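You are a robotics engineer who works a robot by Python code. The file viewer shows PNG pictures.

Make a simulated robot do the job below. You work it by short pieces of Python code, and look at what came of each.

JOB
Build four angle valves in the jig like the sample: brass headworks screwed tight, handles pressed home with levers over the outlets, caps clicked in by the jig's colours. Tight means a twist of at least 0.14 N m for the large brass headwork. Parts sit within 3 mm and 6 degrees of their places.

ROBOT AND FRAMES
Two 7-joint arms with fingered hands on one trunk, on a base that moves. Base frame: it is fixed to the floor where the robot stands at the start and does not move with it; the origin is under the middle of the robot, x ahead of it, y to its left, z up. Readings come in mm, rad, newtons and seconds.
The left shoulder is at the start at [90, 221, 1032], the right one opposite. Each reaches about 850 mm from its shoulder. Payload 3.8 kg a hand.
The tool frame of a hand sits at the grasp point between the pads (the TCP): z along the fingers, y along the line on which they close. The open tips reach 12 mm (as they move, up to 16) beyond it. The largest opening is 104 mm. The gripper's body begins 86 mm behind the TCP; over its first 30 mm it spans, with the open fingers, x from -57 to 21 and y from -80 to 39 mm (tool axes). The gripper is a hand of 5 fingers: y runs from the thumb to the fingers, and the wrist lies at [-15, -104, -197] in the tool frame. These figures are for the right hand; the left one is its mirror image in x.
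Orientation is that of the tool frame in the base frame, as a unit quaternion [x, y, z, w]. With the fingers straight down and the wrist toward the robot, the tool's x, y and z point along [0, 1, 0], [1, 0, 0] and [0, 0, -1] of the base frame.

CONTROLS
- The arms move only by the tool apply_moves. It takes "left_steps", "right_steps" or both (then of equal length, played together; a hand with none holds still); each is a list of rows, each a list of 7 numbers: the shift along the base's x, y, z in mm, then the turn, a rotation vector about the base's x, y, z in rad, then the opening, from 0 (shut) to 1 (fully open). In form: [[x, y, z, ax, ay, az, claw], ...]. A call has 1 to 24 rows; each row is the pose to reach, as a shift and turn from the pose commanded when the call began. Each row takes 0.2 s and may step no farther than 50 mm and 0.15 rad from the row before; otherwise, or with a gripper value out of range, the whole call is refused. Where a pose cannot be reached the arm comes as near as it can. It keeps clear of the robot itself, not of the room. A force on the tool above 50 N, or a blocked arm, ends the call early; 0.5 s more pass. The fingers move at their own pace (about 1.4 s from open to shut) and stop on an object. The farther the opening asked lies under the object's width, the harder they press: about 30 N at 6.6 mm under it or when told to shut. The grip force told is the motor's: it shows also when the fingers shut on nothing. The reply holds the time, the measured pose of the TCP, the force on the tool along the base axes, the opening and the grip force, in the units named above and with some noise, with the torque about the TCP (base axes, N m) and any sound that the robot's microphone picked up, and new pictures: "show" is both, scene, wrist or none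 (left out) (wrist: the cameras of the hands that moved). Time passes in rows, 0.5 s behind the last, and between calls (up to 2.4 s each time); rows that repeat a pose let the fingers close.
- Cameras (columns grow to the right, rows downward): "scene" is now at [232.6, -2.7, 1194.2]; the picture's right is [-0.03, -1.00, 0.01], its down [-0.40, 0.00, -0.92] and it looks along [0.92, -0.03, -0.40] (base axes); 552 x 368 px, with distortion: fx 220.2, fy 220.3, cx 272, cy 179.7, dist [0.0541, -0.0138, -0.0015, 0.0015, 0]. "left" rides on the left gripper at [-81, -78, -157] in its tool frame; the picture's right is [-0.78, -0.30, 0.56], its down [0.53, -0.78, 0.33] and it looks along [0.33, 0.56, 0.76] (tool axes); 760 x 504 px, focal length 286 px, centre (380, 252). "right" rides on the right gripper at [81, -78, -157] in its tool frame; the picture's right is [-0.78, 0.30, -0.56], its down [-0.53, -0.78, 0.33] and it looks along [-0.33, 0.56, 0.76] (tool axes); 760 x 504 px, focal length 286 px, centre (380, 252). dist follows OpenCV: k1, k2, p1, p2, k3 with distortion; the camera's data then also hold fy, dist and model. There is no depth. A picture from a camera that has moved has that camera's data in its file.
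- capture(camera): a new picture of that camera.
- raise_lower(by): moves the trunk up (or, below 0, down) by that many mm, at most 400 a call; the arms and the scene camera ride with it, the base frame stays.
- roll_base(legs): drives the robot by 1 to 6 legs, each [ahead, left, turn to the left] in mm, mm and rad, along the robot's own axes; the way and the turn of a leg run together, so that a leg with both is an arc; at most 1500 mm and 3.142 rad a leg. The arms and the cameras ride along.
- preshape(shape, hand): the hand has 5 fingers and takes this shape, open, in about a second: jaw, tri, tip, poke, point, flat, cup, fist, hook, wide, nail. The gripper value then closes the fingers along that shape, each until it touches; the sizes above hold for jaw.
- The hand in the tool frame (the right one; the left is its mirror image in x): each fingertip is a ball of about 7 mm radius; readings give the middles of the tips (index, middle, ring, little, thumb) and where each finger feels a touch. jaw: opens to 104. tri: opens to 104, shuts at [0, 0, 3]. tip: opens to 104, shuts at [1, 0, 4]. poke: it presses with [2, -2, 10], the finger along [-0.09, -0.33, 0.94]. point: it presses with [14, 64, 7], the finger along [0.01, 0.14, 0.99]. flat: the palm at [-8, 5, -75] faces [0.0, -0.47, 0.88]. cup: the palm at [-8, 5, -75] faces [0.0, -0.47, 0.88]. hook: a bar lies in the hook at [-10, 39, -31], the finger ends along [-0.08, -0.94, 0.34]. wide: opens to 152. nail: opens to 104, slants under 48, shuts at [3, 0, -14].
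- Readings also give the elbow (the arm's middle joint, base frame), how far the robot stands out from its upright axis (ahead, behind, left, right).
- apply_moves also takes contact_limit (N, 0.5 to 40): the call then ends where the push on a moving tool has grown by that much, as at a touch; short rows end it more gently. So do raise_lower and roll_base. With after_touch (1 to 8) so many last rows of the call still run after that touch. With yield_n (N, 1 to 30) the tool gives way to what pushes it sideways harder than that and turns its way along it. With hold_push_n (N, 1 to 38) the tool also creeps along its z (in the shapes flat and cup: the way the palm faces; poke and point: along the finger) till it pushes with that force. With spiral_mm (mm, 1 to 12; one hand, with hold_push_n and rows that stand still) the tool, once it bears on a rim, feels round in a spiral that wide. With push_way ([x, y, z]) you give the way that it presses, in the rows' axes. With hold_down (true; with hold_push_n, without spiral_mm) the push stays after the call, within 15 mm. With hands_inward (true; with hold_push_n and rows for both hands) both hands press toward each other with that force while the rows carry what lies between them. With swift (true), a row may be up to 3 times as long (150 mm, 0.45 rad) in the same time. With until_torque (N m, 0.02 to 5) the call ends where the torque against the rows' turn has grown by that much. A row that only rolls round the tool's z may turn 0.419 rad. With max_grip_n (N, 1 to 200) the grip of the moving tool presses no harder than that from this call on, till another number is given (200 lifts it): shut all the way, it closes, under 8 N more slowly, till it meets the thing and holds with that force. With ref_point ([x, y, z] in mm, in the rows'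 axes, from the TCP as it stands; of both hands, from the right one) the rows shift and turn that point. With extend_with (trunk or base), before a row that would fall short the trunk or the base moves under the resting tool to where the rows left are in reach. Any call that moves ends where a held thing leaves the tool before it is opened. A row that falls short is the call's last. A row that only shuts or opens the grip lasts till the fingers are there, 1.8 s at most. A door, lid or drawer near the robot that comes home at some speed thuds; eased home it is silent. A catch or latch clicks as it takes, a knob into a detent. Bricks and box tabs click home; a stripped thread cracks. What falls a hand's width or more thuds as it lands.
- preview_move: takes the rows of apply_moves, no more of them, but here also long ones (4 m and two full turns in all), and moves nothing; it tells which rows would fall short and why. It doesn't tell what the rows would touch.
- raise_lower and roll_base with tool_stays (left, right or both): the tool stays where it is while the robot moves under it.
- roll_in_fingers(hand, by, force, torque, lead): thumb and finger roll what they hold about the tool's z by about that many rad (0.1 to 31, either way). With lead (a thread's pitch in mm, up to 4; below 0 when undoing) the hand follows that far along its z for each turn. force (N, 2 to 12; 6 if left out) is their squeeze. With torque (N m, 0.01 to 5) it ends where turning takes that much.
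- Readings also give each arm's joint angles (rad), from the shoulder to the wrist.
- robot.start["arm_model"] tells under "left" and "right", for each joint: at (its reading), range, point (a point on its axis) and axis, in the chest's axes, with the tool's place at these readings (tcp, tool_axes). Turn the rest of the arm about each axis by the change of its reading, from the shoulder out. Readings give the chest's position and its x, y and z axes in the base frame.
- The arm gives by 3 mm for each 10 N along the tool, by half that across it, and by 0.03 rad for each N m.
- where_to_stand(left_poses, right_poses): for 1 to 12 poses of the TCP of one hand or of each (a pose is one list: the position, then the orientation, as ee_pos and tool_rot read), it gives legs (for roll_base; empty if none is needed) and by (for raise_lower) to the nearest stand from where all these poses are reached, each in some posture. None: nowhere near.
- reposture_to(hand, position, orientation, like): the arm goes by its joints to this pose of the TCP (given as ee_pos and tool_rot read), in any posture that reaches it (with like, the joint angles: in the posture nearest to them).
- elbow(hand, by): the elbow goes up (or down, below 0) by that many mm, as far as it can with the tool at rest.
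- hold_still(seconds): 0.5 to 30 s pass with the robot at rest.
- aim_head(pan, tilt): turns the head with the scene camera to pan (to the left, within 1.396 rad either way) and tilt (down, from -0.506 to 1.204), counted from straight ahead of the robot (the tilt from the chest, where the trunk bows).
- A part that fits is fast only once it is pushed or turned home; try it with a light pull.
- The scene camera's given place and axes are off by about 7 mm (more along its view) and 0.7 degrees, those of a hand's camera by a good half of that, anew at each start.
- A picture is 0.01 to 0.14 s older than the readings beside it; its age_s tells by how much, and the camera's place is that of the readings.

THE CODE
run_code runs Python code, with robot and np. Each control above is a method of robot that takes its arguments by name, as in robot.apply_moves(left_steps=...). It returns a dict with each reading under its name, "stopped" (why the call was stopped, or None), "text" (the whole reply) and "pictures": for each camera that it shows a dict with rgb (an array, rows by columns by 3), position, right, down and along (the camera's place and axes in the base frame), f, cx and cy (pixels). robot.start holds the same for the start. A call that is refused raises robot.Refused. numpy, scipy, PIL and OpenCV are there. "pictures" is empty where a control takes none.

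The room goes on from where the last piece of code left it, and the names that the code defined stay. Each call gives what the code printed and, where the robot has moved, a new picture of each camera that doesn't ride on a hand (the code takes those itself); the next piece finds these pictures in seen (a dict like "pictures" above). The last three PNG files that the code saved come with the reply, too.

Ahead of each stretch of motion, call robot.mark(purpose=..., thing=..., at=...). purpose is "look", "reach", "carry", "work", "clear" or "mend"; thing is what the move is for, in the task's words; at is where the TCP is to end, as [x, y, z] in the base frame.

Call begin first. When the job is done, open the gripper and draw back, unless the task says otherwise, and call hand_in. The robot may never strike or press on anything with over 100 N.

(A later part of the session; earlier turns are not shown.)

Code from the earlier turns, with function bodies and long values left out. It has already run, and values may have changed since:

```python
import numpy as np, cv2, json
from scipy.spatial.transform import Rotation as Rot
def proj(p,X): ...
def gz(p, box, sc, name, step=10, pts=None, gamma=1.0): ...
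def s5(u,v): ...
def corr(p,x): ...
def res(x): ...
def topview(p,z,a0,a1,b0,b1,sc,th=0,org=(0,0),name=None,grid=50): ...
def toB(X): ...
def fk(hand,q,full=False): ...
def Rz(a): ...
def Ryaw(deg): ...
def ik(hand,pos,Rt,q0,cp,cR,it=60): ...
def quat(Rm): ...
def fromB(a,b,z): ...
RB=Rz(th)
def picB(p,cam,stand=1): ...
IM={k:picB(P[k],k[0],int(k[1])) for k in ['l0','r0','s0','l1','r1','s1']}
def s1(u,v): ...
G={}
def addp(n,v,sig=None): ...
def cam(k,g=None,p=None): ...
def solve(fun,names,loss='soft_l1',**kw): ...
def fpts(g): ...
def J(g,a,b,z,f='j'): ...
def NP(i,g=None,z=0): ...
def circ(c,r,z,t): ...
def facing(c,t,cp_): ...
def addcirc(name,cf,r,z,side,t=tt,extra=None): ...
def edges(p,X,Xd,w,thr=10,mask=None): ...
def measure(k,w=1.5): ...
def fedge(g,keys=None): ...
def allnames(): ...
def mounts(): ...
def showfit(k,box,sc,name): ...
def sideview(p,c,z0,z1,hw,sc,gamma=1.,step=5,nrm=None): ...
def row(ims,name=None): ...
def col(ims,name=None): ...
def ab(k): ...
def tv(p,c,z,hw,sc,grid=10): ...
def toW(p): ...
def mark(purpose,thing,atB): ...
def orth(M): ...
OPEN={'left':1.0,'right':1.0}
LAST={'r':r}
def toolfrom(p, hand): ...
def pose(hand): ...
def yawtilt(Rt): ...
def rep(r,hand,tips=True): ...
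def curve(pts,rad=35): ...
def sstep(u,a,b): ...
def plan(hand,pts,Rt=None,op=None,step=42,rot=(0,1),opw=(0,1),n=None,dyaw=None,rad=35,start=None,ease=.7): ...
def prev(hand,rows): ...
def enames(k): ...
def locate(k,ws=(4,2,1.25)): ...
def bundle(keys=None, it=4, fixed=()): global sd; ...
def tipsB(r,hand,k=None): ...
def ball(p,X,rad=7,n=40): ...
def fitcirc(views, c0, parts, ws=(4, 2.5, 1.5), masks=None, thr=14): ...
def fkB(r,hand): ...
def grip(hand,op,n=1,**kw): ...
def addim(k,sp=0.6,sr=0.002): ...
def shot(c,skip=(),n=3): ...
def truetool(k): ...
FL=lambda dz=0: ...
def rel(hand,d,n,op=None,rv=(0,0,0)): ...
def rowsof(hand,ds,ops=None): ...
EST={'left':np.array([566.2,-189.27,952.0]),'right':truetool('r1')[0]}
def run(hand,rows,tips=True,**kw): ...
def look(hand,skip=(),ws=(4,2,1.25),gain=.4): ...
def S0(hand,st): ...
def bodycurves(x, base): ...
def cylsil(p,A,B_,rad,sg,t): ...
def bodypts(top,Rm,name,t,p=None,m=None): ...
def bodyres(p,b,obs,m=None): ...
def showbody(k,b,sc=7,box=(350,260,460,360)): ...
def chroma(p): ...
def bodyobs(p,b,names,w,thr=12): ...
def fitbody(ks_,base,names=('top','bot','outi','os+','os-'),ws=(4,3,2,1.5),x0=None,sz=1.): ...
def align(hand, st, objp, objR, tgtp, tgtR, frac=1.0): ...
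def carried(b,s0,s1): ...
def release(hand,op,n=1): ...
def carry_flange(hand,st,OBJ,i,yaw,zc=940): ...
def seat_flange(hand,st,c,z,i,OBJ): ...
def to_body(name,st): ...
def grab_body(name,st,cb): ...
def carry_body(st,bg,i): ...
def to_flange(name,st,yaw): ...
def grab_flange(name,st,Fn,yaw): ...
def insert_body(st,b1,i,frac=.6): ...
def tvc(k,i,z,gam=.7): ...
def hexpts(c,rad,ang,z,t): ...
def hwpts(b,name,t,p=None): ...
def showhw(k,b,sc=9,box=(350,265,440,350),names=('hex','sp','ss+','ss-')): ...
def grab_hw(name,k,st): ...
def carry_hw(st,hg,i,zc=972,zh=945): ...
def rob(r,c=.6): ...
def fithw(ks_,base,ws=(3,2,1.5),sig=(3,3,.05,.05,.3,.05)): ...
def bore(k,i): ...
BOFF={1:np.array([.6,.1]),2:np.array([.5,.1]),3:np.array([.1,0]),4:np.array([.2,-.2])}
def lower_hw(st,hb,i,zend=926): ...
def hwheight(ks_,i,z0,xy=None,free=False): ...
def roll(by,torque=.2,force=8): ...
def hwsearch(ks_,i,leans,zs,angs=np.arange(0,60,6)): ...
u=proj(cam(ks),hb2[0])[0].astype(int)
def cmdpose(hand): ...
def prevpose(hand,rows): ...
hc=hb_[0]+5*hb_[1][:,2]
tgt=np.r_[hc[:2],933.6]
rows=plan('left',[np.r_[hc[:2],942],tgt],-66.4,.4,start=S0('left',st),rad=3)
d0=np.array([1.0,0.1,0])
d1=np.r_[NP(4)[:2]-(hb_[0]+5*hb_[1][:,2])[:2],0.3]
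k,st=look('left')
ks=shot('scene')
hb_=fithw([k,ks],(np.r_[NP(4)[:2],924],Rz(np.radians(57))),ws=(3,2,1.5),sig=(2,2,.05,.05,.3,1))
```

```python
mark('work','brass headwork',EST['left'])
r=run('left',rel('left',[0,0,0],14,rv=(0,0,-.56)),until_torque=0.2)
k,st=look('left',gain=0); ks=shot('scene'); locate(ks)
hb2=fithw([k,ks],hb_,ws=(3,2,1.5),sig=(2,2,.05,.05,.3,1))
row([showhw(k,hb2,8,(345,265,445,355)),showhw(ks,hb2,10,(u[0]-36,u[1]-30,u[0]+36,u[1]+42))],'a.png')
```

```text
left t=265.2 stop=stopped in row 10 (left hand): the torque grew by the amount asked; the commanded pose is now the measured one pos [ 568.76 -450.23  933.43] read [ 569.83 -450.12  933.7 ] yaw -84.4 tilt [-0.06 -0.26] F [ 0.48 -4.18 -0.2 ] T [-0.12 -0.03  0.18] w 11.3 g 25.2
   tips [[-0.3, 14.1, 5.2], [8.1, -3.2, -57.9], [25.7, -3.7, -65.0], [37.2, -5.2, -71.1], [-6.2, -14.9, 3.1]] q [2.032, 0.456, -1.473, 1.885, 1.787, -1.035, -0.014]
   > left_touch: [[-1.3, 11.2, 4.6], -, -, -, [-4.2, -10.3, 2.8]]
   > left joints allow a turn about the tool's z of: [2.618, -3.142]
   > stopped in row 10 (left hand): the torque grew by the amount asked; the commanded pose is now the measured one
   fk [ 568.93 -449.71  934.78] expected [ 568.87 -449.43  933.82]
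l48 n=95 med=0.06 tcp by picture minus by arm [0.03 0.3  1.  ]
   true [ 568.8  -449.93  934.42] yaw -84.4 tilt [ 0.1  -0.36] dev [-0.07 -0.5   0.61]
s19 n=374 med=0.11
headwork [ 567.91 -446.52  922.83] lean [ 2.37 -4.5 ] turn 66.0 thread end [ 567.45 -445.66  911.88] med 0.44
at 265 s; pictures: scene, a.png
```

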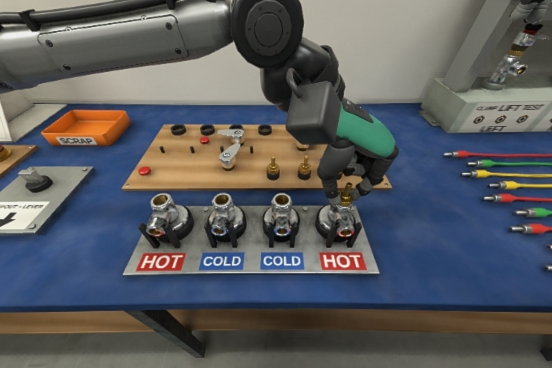

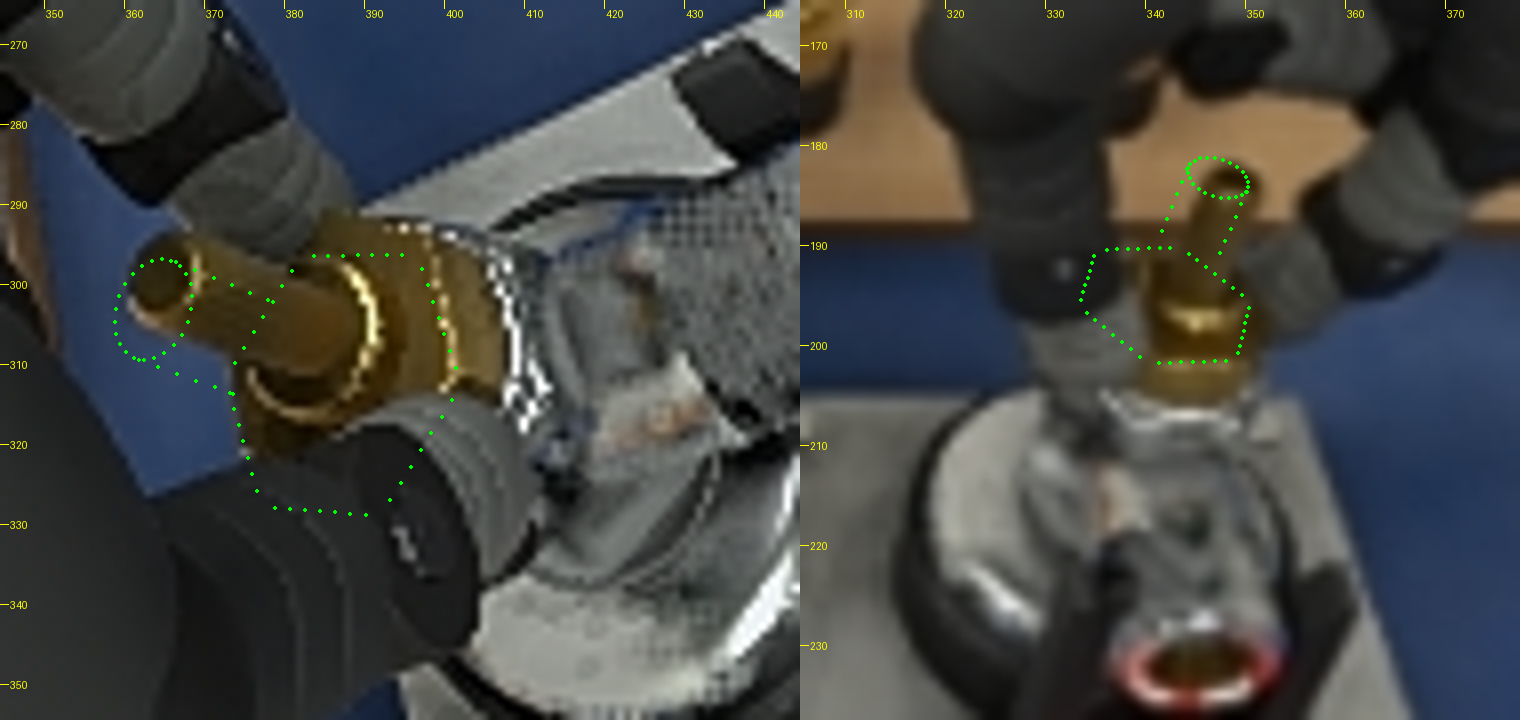

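```python
r=run('left',rel('left',[0,0,0],2,rv=(0,0,-.06))+rel('left',[0,0,0],1,rv=(0,0,-.06))*2,until_torque=0.12)
k,st=look('left',gain=0); y0=yawtilt(st[1])[0]
b_=hwheight([k],4,923,xy=[569,-450.8],free=True)
d1=np.r_[[569.3,-449.6]-EST['left'][:2],0]
r=run('left',rel('left',d1,4,rv=(0,0,np.radians(-64-y0))))
k,st=look('left',gain=0); ks=shot('scene'); locate(ks)
hb2=fithw([k,ks],hb_,ws=(3,2,1.5),sig=(2,2,.05,.05,.3,1))
row([showhw(k,hb2,8,(345,265,445,355)),showhw(ks,hb2,10,(u[0]-36,u[1]-30,u[0]+36,u[1]+42))],'a.png')
```

```text
left t=266.4 stop=stopped in row 4 (left hand): the torque grew by the amount asked; the commanded pose is now the measured one pos [ 568.3  -451.04  933.42] read [ 569.92 -451.78  932.9 ] yaw -87.3 tilt [ 0.11 -0.5 ] F [-0.45 -5.42  0.2 ] T [-0.06 -0.05  0.3 ] w 11.3 g 24.9
   tips [[-0.3, 14.1, 5.2], [8.1, -3.2, -57.9], [25.7, -3.7, -65.0], [37.2, -5.2, -71.1], [-6.2, -14.9, 3.1]] q [2.011, 0.449, -1.459, 1.864, 1.813, -1.047, -0.087]
   > left_mean force: [2.19, -4.2, -0.06]
   > left_touch: [[-0.5, 11.2, 5.2], -, -, -, [-3.9, -12.1, 3.1]]
   > right_mean force: [0.41, 0.55, 0.87]
   > left joints allow a turn about the tool's z of: [2.618, -3.316]
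   > stopped in row 4 (left hand): the torque grew by the amount asked; the commanded pose is now the measured one
   fk [ 569.53 -450.38  933.86] expected [ 568.87 -449.43  933.82]
l49 n=95 med=0.07 tcp by picture minus by arm [0.36 0.06 0.84]
   true [ 568.66 -450.98  934.26] yaw -87.3 tilt [ 0.21 -0.69] dev [-0.21 -1.55  0.44]
headwork [ 569.41 -450.3   920.41] lean [ 0.06 -0.06] turn -4.4 thread end [ 569.4  -450.28  909.41] med 0.35
  gap -3.96
left t=267.7 stop=None pos [ 568.26 -452.76  934.72] read [ 569.36 -452.09  932.7 ] yaw -64.4 tilt [ 0.08 -0.58] F [-0.44 -5.11 -1.6 ] T [-0.11  0.01  0.24] w 11.3 g 24.9
   tips [[-1.1, 13.9, 4.1], [8.1, -3.2, -57.9], [25.7, -3.7, -65.0], [37.2, -5.2, -71.1], [2.7, -15.7, 3.4]] q [2.147, 0.463, -1.559, 1.997, 1.567, -1.004, 0.513]
   > left_touch: [[-1.4, 10.5, 4.8], -, -, -, [3.2, -12.6, 3.1]]
   > left joints allow a turn about the tool's z of: [2.967, -2.793]
   fk [ 568.31 -450.54  933.8 ] expected [ 569.3  -449.6   933.82]
l50 n=89 med=0.13 tcp by picture minus by arm [ 0.07  0.95 -0.61]
   true [ 568.33 -451.81  934.11] yaw -64.3 tilt [-0.04 -0.42] dev [-0.97 -2.21  0.29]
s20 n=403 med=0.11
headwork [ 570.34 -450.75  923.83] lean [0.32 0.83] turn 63.2 thread end [ 570.28 -450.91  912.83] med 0.28
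at 268 s; pictures: scene, a.png
```

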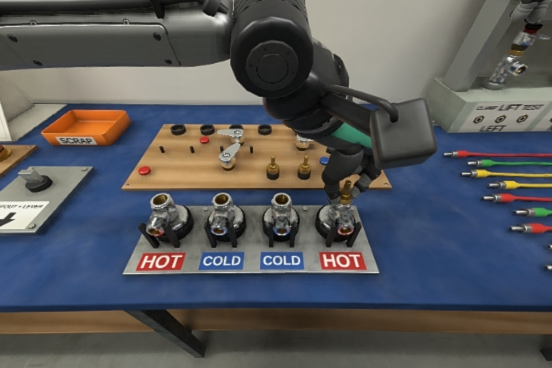

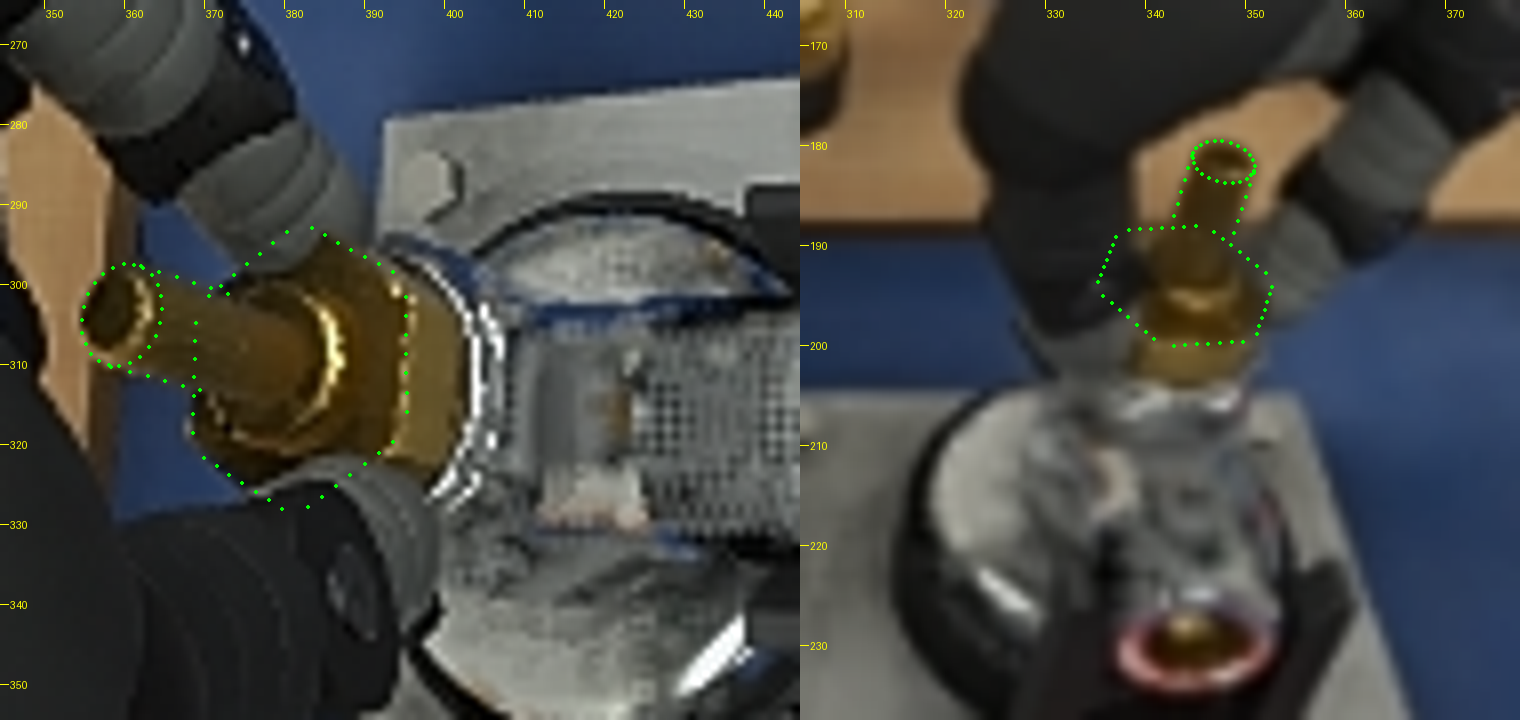

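```python
mark('clear','brass headwork',EST['left'])
r=run('left',release('left',.36))
k,st=look('left',gain=.5); ks=shot('scene'); locate(ks)
hb2=fithw([k,ks],hb2,ws=(3,2,1.5),sig=(2,2,.05,.05,.3,1)); print(hb2[0][:2]-NP(4)[:2])
row([showhw(k,hb2,8,(345,265,445,355)),showhw(ks,hb2,10,(u[0]-36,u[1]-30,u[0]+36,u[1]+42))],'a.png')
```

```text
left t=269.6 stop=None pos [ 568.52 -452.14  933.69] read [ 570.67 -449.92  933.3 ] yaw -64.3 tilt [ 0.03 -0.53] F [-1.15  0.35 -0.4 ] T [0.03 0.01 0.01] w 39.0 g 0.0
   tips [[-0.5, 26.5, 4.4], [9.3, -4.6, -48.7], [25.1, -6.6, -56.9], [37.3, -7.5, -63.3], [0.5, -27.1, 2.6]] q [2.145, 0.464, -1.559, 1.997, 1.567, -1.004, 0.513]
   > left_mean force: [0.37, -0.93, 0.53]
   > right_mean force: [0.26, -0.1, 0.06]
   > left joints allow a turn about the tool's z of: [2.967, -2.793]
   fk [ 569.68 -450.09  933.76] expected [ 569.3  -449.6   933.82]
l51 n=89 med=0.11 tcp by picture minus by arm [ 0.31  1.39 -0.27]
   true [ 568.83 -450.76  933.42] yaw -64.3 tilt [-0.01 -0.38] dev [-0.47 -1.16 -0.4 ]
s21 n=390 med=0.10
headwork [ 569.19 -449.94  923.05] lean [1.27 0.13] turn 57.5 thread end [ 568.95 -449.97  912.06] med 0.38
[-0.21 -0.42]
at 270 s; pictures: scene, a.png
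```

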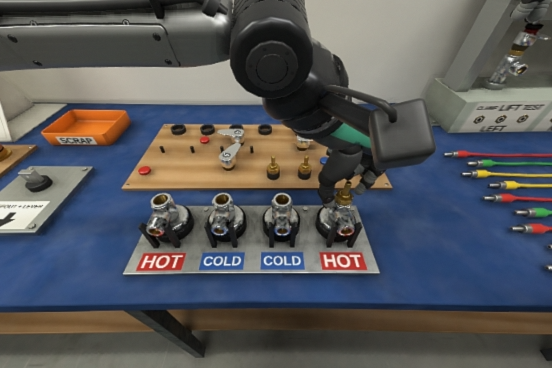

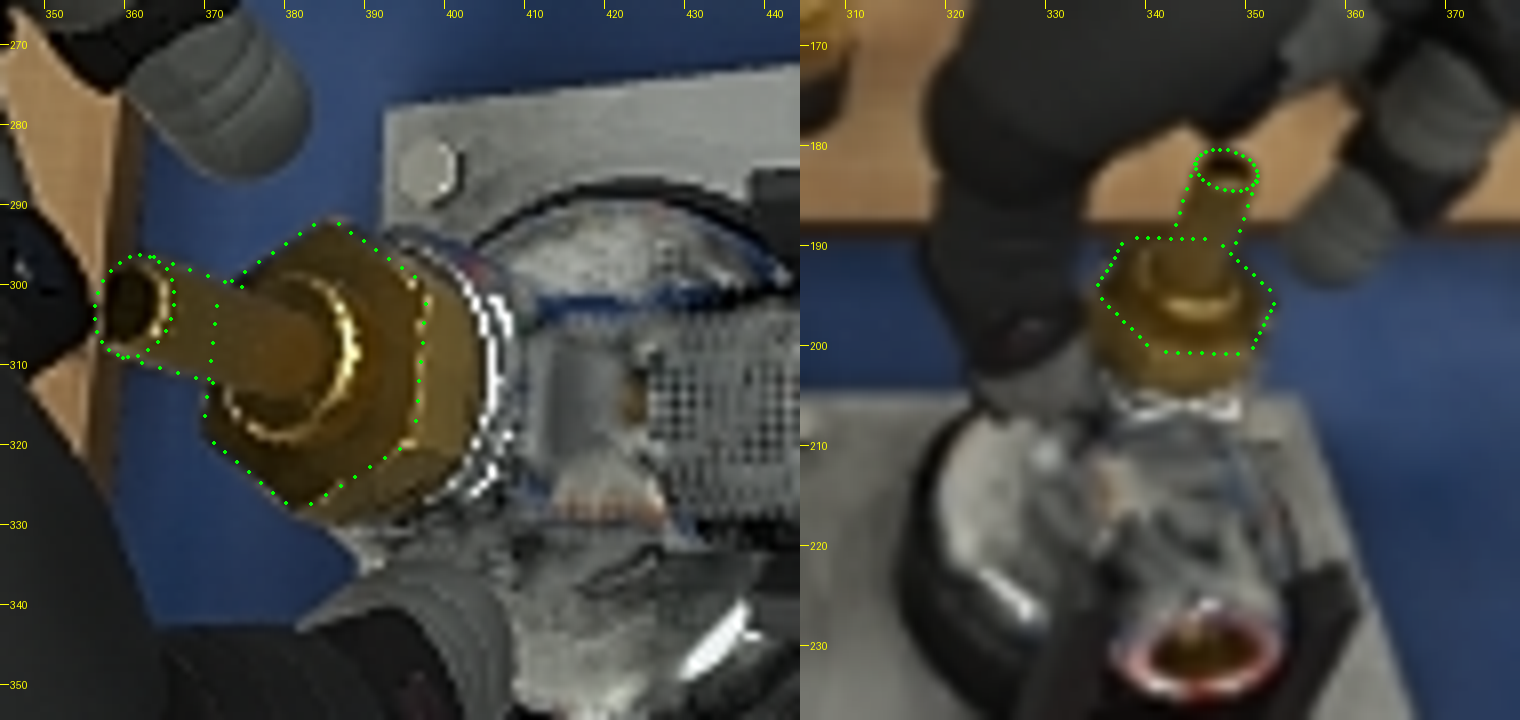

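```python
def to_hw(name,st):
    tgt=np.r_[ab(name),918]
    rows=plan('left',[np.r_[EST['left'][:2],985],np.r_[ab(name)-[5,0],985],tgt],-60,.38,start=S0('left',st),step=38,rad=35); assert 'every row' in prev('left',rows)
    mark('reach','brass headwork',tgt); r=run('left',rows,tips=False)
    return look('left',gain=.6)
k,st=to_hw('H3',st)
kg,st,hg=grab_hw('H3',k,st)
assert 13<LAST['r']['left_grip_width']<21
k,ks,st,hb=carry_hw(st,hg,3,zc=980,zh=943)
```

```text
preview: 8 every row is in reach
left fingertips at the last pose, as now bent (base frame): [[837.0, -201.0, 915.0], [819.0, -175.0, 967.0], [826.0, -161.0, 976.0], [832.0, -152.0, 982.0], [795.0, -168.0, 916.0]]
left t=271.7 stop=None pos [ 686.13 -475.7   917.67] read [ 686.37 -476.6   916.7 ] yaw -60.2 tilt [0.08 0.15] F [-0.56  0.76  0.2 ] T [ 0.01 -0.   -0.02] w 40.0 g 0.1
   > left joints allow a turn about the tool's z of: [1.396, -2.094]
   fk [ 685.63 -475.5   918.15] expected [ 687.24 -475.98  918.  ]
l52 n=93 med=0.16 tcp by picture minus by arm [0.2  0.38 0.29]
   true [ 686.33 -475.33  917.96] yaw -60.1 tilt [0.01 0.19] dev [-0.91  0.65 -0.04]
headwork [ 687.65 -475.98  873.49] lean [-0.07 -0.02] turn 0.0 thread end [ 687.67 -475.98  862.49] med 0.32
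left t=274.5 stop=None pos [ 687.89 -476.2   883.82] read [ 688.97 -476.03  883.9 ] yaw -60.2 tilt [0.14 0.12] F [ 0.59 -0.13 -0.3 ] T [-0.03 -0.02  0.  ] w 17.6 g 9.6
   tips [[0.2, 13.9, 3.9], [7.0, -4.6, -53.8], [25.1, -7.8, -60.0], [35.7, -7.9, -67.2], [0.0, -18.6, 2.5]] q [2.005, 0.278, -1.627, 1.541, 1.552, -0.935, 0.274]
   > left_mean force: [0.83, -0.53, 0.19]
   > left_touch: [[-0.1, 9.7, 3.8], -, -, -, [0.5, -13.1, 2.7]]
   > right_mean force: [0.06, -0.1, -0.01]
   > left joints allow a turn about the tool's z of: [1.396, -2.094]
   fk [ 688.28 -475.83  883.39] expected [ 688.26 -475.63  882.3 ]
l53 n=67 med=0.09 tcp by picture minus by arm [ 0.04 -0.15 -0.17]
   true [ 687.92 -476.35  883.65] yaw -60.1 tilt [0.02 0.16] dev [-0.34 -0.72  1.35]
headwork [ 687.39 -475.24  873.48] lean [-0.53 -0.02] turn -1.0 thread end [ 687.49 -475.24  862.48] med 0.26
in tool [ 0.07 -1.21 10.17]
preview: 11 every row is in reach
left fingertips at the last pose, as now bent (base frame): [[678.0, -133.0, 950.0], [668.0, -116.0, 1007.0], [677.0, -101.0, 1014.0], [682.0, -91.0, 1021.0], [653.0, -114.0, 951.0]]
left t=277.1 stop=None pos [ 570.12 -365.32  954.29] read [ 570.2  -365.56  954.9 ] yaw -60.1 tilt [0.26 0.03] F [0.63 0.5  0.3 ] T [-0.01 -0.01  0.01] w 17.5 g 10.3
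   tips [[0.0, 12.8, 4.1], [7.9, -3.6, -58.5], [24.9, -3.4, -66.5], [36.6, -6.2, -71.1], [-0.5, -17.8, 1.4]] q [2.173, 0.749, -1.508, 2.159, 1.648, -1.079, 0.454]
   > left_touch: [[0.7, 8.7, 3.6], -, -, -, [-0.5, -13.6, 2.6]]
   > left joints allow a turn about the tool's z of: [3.142, -2.967]
   fk [ 570.1  -364.37  954.62] expected [ 570.21 -364.73  953.17]
l54 n=210 med=0.08 tcp by picture minus by arm [-0.51 -0.01  1.13]
   true [ 569.6  -365.33  955.42] yaw -60.1 tilt [ 0.19 -0.03] dev [-0.61 -0.6   2.25]
s22 n=436 med=0.11
headwork [ 569.18 -364.57  945.24] lean [-1.21 -0.21] turn -1.9 thread end [ 569.41 -364.53  934.25] med 0.31
rigid [ 569.1  -364.25  945.25] nest [ 569.67 -363.65    0.  ]
at 277 s; pictures: scene, b.png, a.png
```

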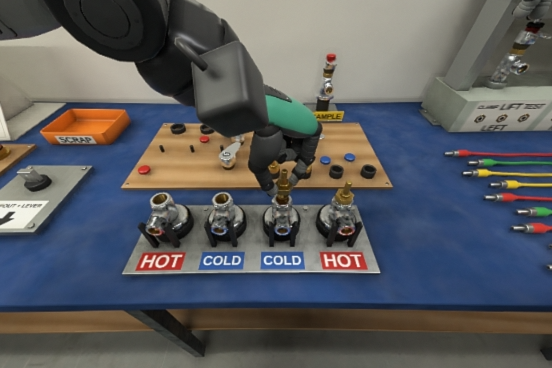

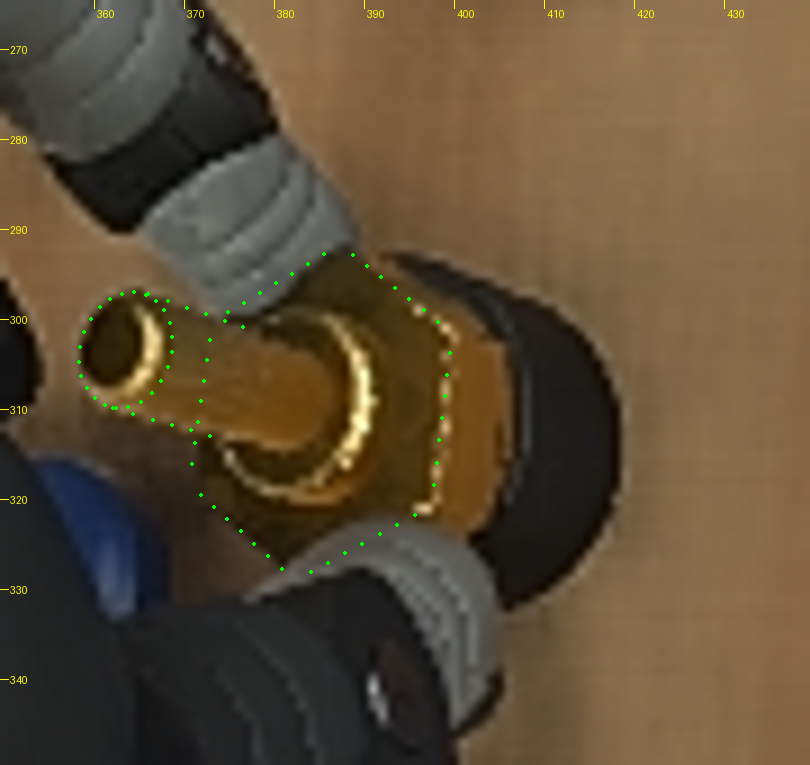

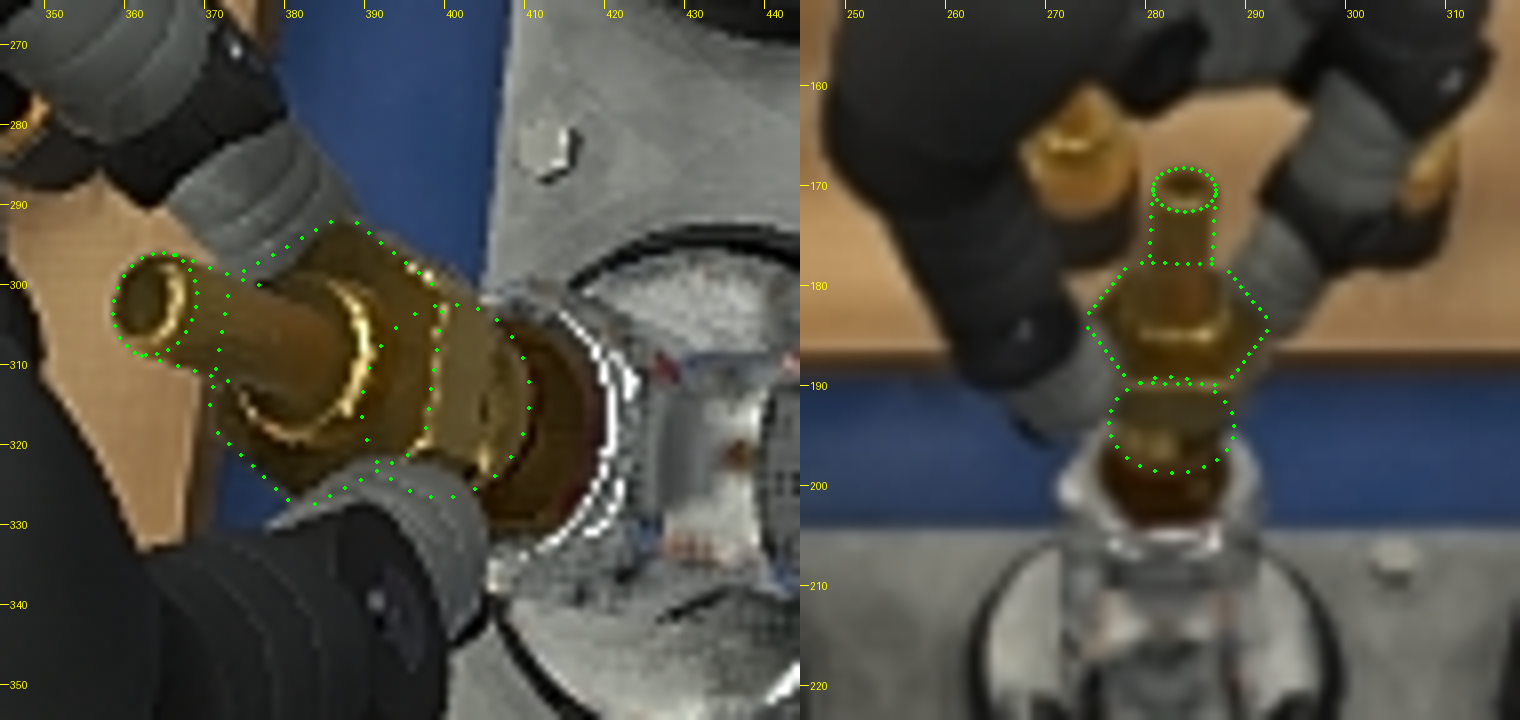

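```python
def lower_hw(st,hb,i,zend=926):
    ax=np.cross(hb[1][:,2],[0,0,1])*.6; D=Rot.from_rotvec(ax).as_matrix()
    d=np.r_[NP(i)[:2]+BOFF[i],zend]-D@(hb[0]-st[0])-EST['left']; print(d,np.degrees(ax))
    n=int(np.ceil(-d[2]/3.5)); ds=[[*(d[:2]*min(1,(j+1)/2)),d[2]*(j+1)/n,*(ax*min(1,(j+1)/2))] for j in range(n)]
    mark('carry','brass headwork',EST['left']+d); r=run('left',rowsof('left',ds),contact_limit=3)
    st0=st; k,st=look('left'); b=fithw([k],carried(hb,st0,st)); print('off',b[0][:2]-NP(i)[:2],'gap',b[0][2]-G['zbt'])
    showhw(k,b,8,(345,265,445,355)).save('b.png'); return k,st,b
def roll(by,torque=.06,force=8,lead=1.6):
    mark('work','brass headwork',EST['left']-[0,0,min(by/6.28*lead,5)])
    r=robot.roll_in_fingers(hand='left',by=by,force=force,torque=torque,lead=lead); p_,_=rep(r,'left'); EST['left'][2]=(p_[2]+fkB(r,'left')[2])/2; OPEN['left']=r['left_grip_width']/104
    return r
def hwstate(i,z0):
    k,st=look('left'); ks=shot('scene'); locate(ks)
    b=hwheight([k,ks],i,z0,free=True); b=fithw([k,ks],b,ws=(2,1.5),sig=(2,2,.03,.03,.3,1)); print('off',b[0][:2]-NP(i)[:2])
    u=proj(cam(ks),b[0])[0].astype(int)
    row([showhw(k,b,8,(345,265,445,355)),showhw(ks,b,10,(u[0]-36,u[1]-30,u[0]+36,u[1]+42))],'a.png'); return k,st,b
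k,st,hb2=lower_hw(st,hb,3)
assert 3.5<hb2[0][2]-G['zbt']<7
r=roll(15)
k,st,hb2=hwstate(3,925)
```

```text
[  0.47   0.7  -18.35] [-0.12  0.73  0.  ]
left t=279.1 stop=stopped in row 6 (left hand): the force on the tool changed by as much as was asked; the commanded pose now lies on the row's line, as far along as the tool got pos [ 571.51 -364.9   938.83] read [ 572.84 -365.43  938.8 ] yaw -60.0 tilt [-0.33 -0.52] F [-0.26  0.43  0.2 ] T [ 0.01 -0.03  0.  ] w 17.6 g 9.2
   tips [[0.0, 12.8, 4.1], [7.9, -3.6, -58.5], [24.9, -3.4, -66.5], [36.6, -6.2, -71.1], [-0.5, -17.8, 1.4]] q [2.138, 0.759, -1.524, 2.169, 1.616, -1.052, 0.452]
   > left_touch: [[-0.8, 8.6, 3.3], -, -, -, [-0.9, -12.7, 2.5]]
   > left joints allow a turn about the tool's z of: [3.142, -2.967]
   > stopped in row 6 (left hand): the force on the tool changed by as much as was asked; the commanded pose now lies on the row's line, as far along as the tool got
   fk [ 571.73 -364.08  939.51] expected [ 570.32 -364.39  939.23]
l55 n=197 med=0.10 tcp by picture minus by arm [0.25 0.07 0.6 ]
   true [ 571.76 -364.83  939.43] yaw -60.1 tilt [-0.35 -0.46] dev [ 1.44 -0.44  0.2 ]
headwork [ 570.87 -363.96  929.25] lean [-0.66 -0.16] turn 4.9 thread end [ 570.99 -363.93  918.25] med 0.28
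off [ 1.2  -0.31] gap 4.8736069621458
left t=326.7 stop=None pos [ 571.27 -364.26  935.3 ] read [ 573.64 -364.24  934.7 ] yaw -60.0 tilt [-0.24 -0.54] F [-0.46 -0.35 -0.2 ] T [-0.02 -0.02  0.  ] w 25.4 g 0.2
   tips [[-1.0, 17.8, 3.5], [7.8, -2.7, -51.3], [25.0, -5.7, -58.3], [37.5, -6.4, -65.0], [-0.6, -22.2, 3.1]] q [2.129, 0.759, -1.529, 2.173, 1.604, -1.047, 0.456]
   > fingers rolled: 14.975
   > strokes: 24
l56 n=190 med=0.10 tcp by picture minus by arm [ 0.4  -0.83  0.12]
   true [ 571.66 -365.08  935.42] yaw -60.1 tilt [-0.33 -0.45] dev [ 0.77 -0.52  0.35]
s23 n=414 med=0.11
headwork [ 569.61 -363.38  925.05] lean [0.18 0.19] turn 41.0 thread end [ 569.57 -363.42  914.05] med 0.30
  gap 0.68
headwork [ 569.66 -363.54  924.77] lean [1.01 0.47] turn 41.9 thread end [ 569.46 -363.63  913.78] med 0.33
off [-0.01  0.11]
at 327 s; pictures: scene, b.png, a.png
```

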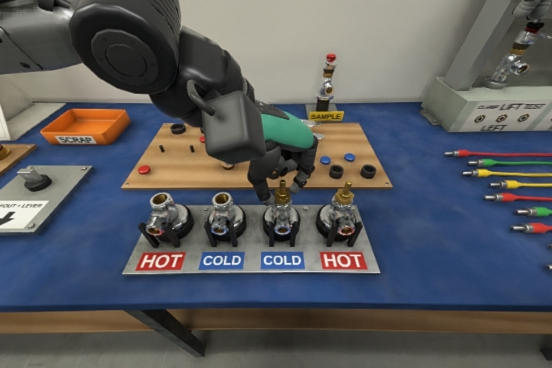

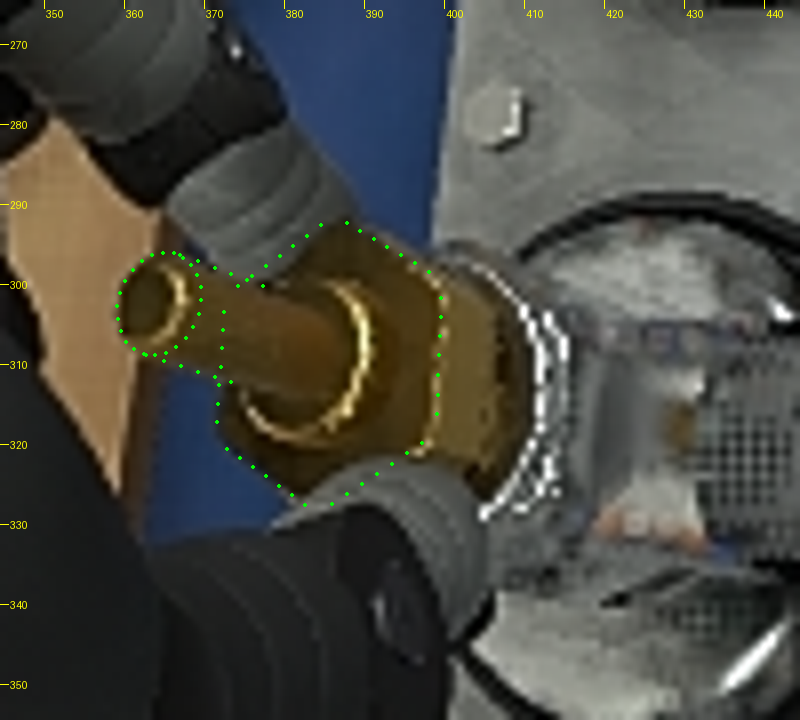

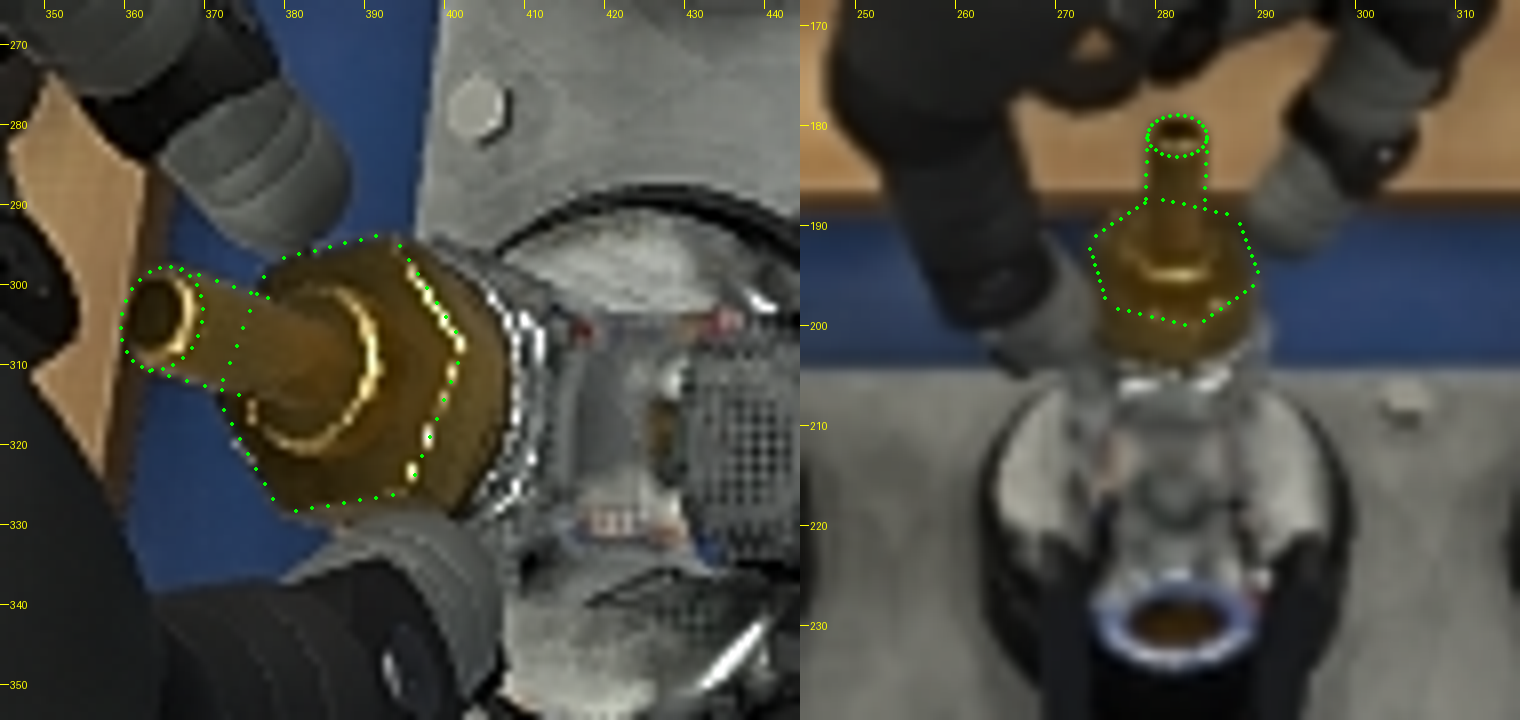

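```python
r=roll(8,lead=1.8)
k,st,hb2=hwstate(3,923.5)
```

```text
left t=339.7 stop=the twist at the wrist rose to the torque asked for pos [ 570.97 -365.18  934.53] read [ 572.28 -364.67  934.9 ] yaw -60.1 tilt [-0.16 -0.5 ] F [-0.46 -0.35 -0.5 ] T [-0.03  0.01  0.01] w 22.3 g 0.0
   tips [[-10.0, 17.1, 3.8], [9.0, -3.3, -50.8], [25.1, -6.1, -59.1], [37.5, -6.4, -65.0], [9.4, -20.0, 2.6]] q [2.129, 0.761, -1.529, 2.175, 1.602, -1.047, 0.457]
   > left_mean force: [-0.3, 0.14, 0.03]
   > right_mean force: [-0.18, -0.16, -0.01]
   > fingers rolled: 3.752
   > strokes: 5
   > stopped: the twist at the wrist rose to the torque asked for
l57 n=191 med=0.08 tcp by picture minus by arm [0.23 0.11 0.17]
   true [ 571.2  -365.07  934.7 ] yaw -60.1 tilt [-0.33 -0.45] dev [-0.01 -0.3   0.05]
s24 n=403 med=0.12
headwork [ 569.65 -364.04  924.29] lean [ 0.21 -0.19] turn 23.0 thread end [ 569.61 -364.01  913.29] med 0.35
  gap -0.08
headwork [ 569.12 -363.89  924.58] lean [ 2.23 -0.81] turn 24.1 thread end [ 568.69 -363.74  913.59] med 0.29
off [-0.55 -0.24]
at 340 s; pictures: scene, a.png
```

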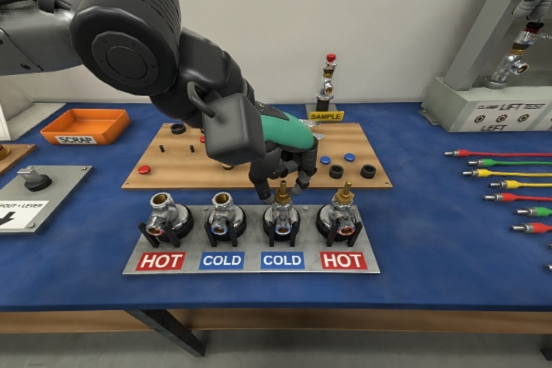

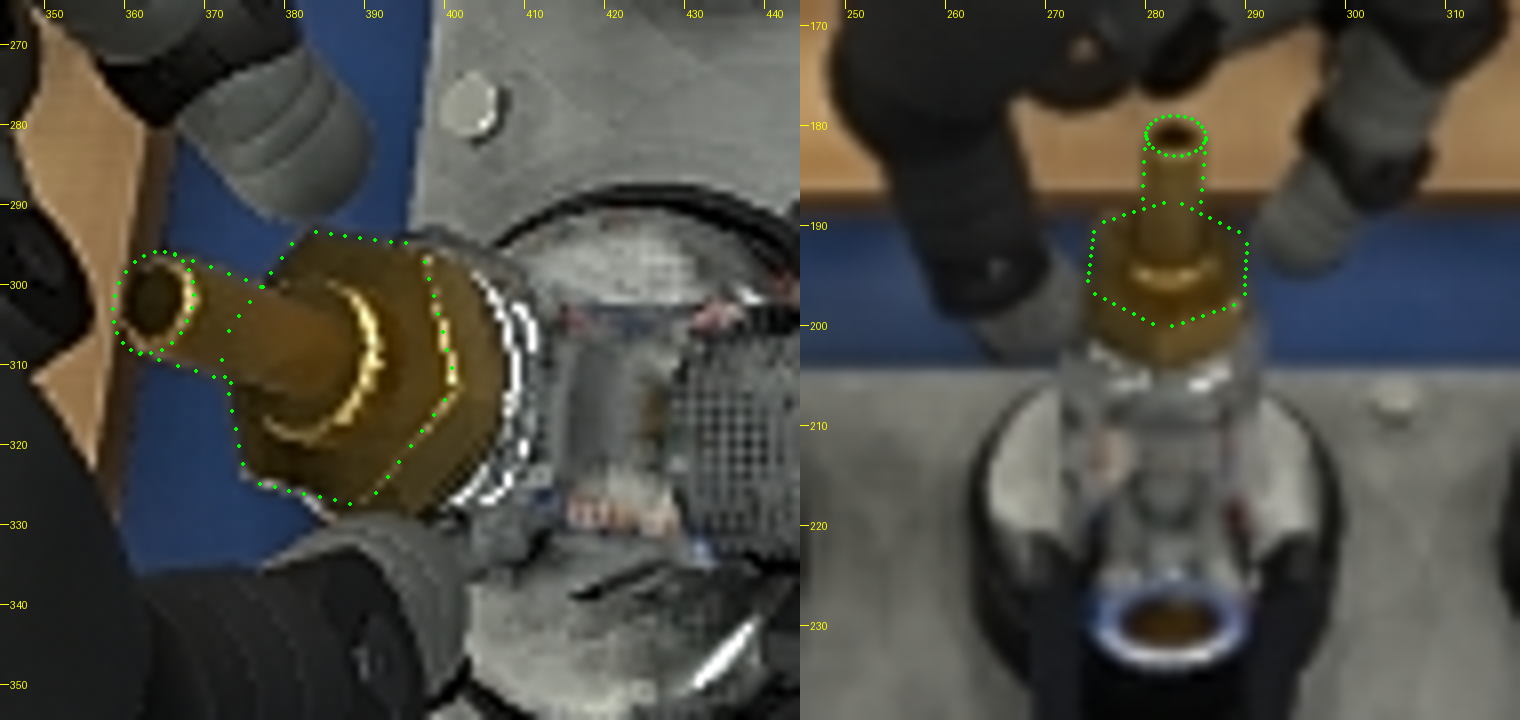

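```python
def tighten(st,b,i,T=.22):
    a=np.degrees(np.arctan2(b[1][1,0],b[1][0,0])); yaw=(a+75)%60-75+3; print('grip yaw',yaw)
    tgt=np.r_[b[0][:2]+4*b[1][:2,2]+Ryaw(yaw)[:2,0]*.3,932.8]; mark('work','brass headwork',tgt)
    rows=plan('left',[tgt],yaw,.3,start=S0('left',st),opw=(0,.4)); rows+=[rows[-1][:6]+[0.0]]*4
    r=run('left',rows,max_grip_n=25)
    n=24; rows=rowsof('left',[[0,min(1.2,.2*j),0,0,0,-.05*(j+1)] for j in range(n)])
    r=run('left',rows,until_torque=T); return r
r=tighten(st,hb2,3)
k,st=look('left',gain=0); gz(IM[k],(345,265,445,355),8,'a.png')
```

```text
grip yaw -32.92942282499058
left t=342.9 stop=None pos [ 571.13 -364.02  932.89] read [ 572.23 -362.39  932.5 ] yaw -32.8 tilt [ 0.08 -0.15] F [1.   0.35 4.4 ] T [-0.05 -0.07 -0.04] w 16.3 g 13.0
   tips [[-1.4, 12.6, 4.0], [8.1, -4.1, -52.7], [24.7, -6.0, -59.9], [37.0, -7.0, -66.1], [0.1, -17.0, 2.8]] q [2.232, 0.674, -1.592, 2.257, 1.363, -1.229, 1.121]
   > left_mean force: [0.82, 0.58, 3.11]
   > left_touch: [[0.7, 11.3, 6.5], -, -, -, [1.0, -12.5, 3.0]]
   > right_mean force: [-0.2, 0.06, -0.15]
   > left joints allow a turn about the tool's z of: [3.665, -2.443]
   fk [ 570.97 -364.15  932.11] expected [ 569.44 -363.7   932.8 ]
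left t=346.8 stop=stopped in row 12 (left hand): the torque grew by the amount asked; the commanded pose is now the measured one pos [ 571.53 -362.93  933.97] read [ 572.17 -363.87  935.3 ] yaw -62.0 tilt [ 0.4  -0.38] F [-0.52 -2.38 -0.6 ] T [-0.08 -0.1   0.17] w 12.1 g 24.7
   tips [[0.0, 13.9, 3.9], [8.2, -1.9, -58.9], [26.0, -3.7, -65.3], [36.8, -5.1, -69.7], [-4.8, -13.9, 3.0]] q [2.119, 0.771, -1.525, 2.176, 1.609, -1.038, 0.408]
   > left_touch: [[-1.6, 12.0, 5.0], -, -, -, [-3.5, -11.1, 2.7]]
   > left joints allow a turn about the tool's z of: [3.142, -2.967]
   > stopped in row 12 (left hand): the torque grew by the amount asked; the commanded pose is now the measured one
   fk [ 572.76 -363.3   934.51] expected [ 569.44 -363.12  932.8 ]
l58 n=201 med=0.09 tcp by picture minus by arm [ 0.29 -0.21  0.27]
   true [ 571.82 -363.13  934.25] yaw -62.0 tilt [ 0.4 -0.4] dev [ 2.38 -0.02  1.45]
at 347 s; pictures: scene, a.png
```

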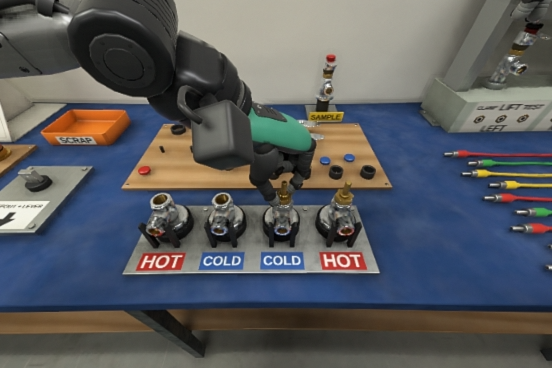

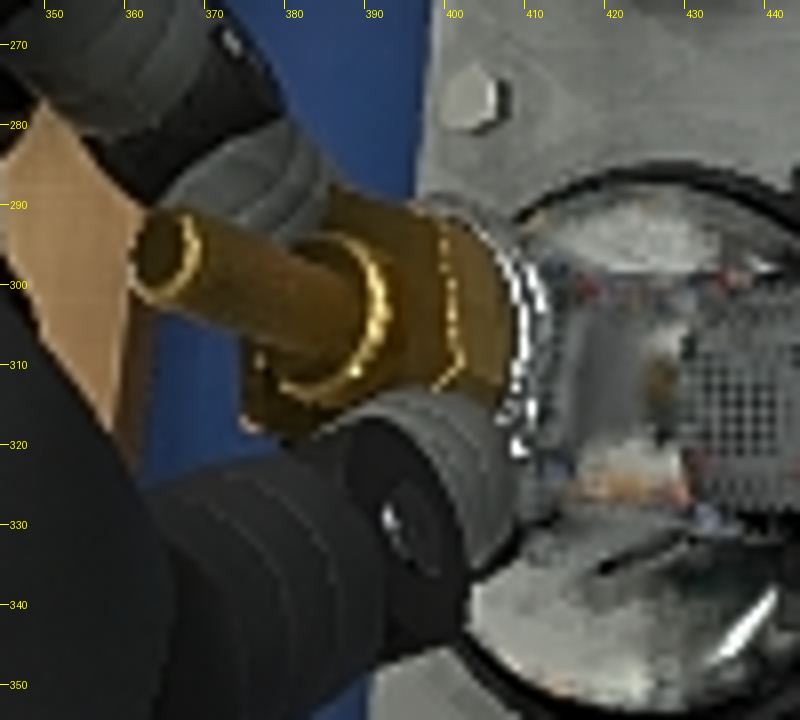

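```python
r=run('left',rowsof('left',[[-.4,.5,0,0,0,-.035],[-.8,1,0,0,0,-.07],[-.8,1,0,0,0,-.07]]),until_torque=0.1)
mark('clear','brass headwork',EST['left'])
r=run('left',release('left',.36))
k,st,hb2=hwstate(3,923.5)
```

```text
left t=347.7 stop=None pos [ 570.79 -362.94  934.65] read [ 571.56 -361.9   934.8 ] yaw -66.2 tilt [ 0.73 -0.41] F [ 1.53 -6.11 -0.6 ] T [-0.13 -0.09  0.25] w 12.0 g 24.9
   tips [[0.0, 13.9, 3.9], [8.2, -1.9, -58.9], [26.0, -3.7, -65.3], [36.8, -5.1, -69.7], [-4.2, -14.0, 2.1]] q [2.098, 0.777, -1.51, 2.164, 1.653, -1.033, 0.304]
   > left_touch: [[-0.9, 12.9, 6.0], -, -, -, [-3.2, -10.3, 2.9]]
   > left joints allow a turn about the tool's z of: [3.142, -3.142]
   fk [ 571.42 -363.1   934.07] expected [ 568.64 -362.12  932.8 ]
left t=349.8 stop=None pos [ 570.16 -361.84  936.3 ] read [ 570.86 -360.97  934.4 ] yaw -66.2 tilt [ 0.81 -0.44] F [ 1.08 -0.54  0.3 ] T [-0.02 -0.02 -0.01] w 39.9 g 0.2
   tips [[0.4, 26.0, 4.4], [8.6, -4.7, -47.8], [25.4, -6.6, -56.4], [37.0, -7.9, -61.1], [0.2, -27.4, 3.1]] q [2.098, 0.777, -1.51, 2.164, 1.653, -1.033, 0.304]
   > left_mean force: [0.66, -1.1, -0.75]
   > right_mean force: [-0.04, 0.33, -0.04]
   > left joints allow a turn about the tool's z of: [3.142, -3.142]
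   fk [ 571.44 -361.92  934.07] expected [ 568.64 -362.12  932.8 ]
l59 n=185 med=0.09 tcp by picture minus by arm [ 0.15 -0.   -1.62]
   true [ 570.32 -361.84  934.68] yaw -66.2 tilt [ 0.7  -0.39] dev [1.68 0.28 1.88]
s25 n=372 med=0.08
headwork [ 569.75 -363.86  923.32] lean [ 0.15 -0.07] turn 7.9 thread end [ 569.72 -363.84  912.32] med 0.21
  gap -1.06
headwork [ 569.67 -363.79  923.21] lean [ 0.7  -0.29] turn 6.6 thread end [ 569.54 -363.73  912.21] med 0.23
off [ 0.   -0.14]
at 350 s; pictures: scene, a.png
```

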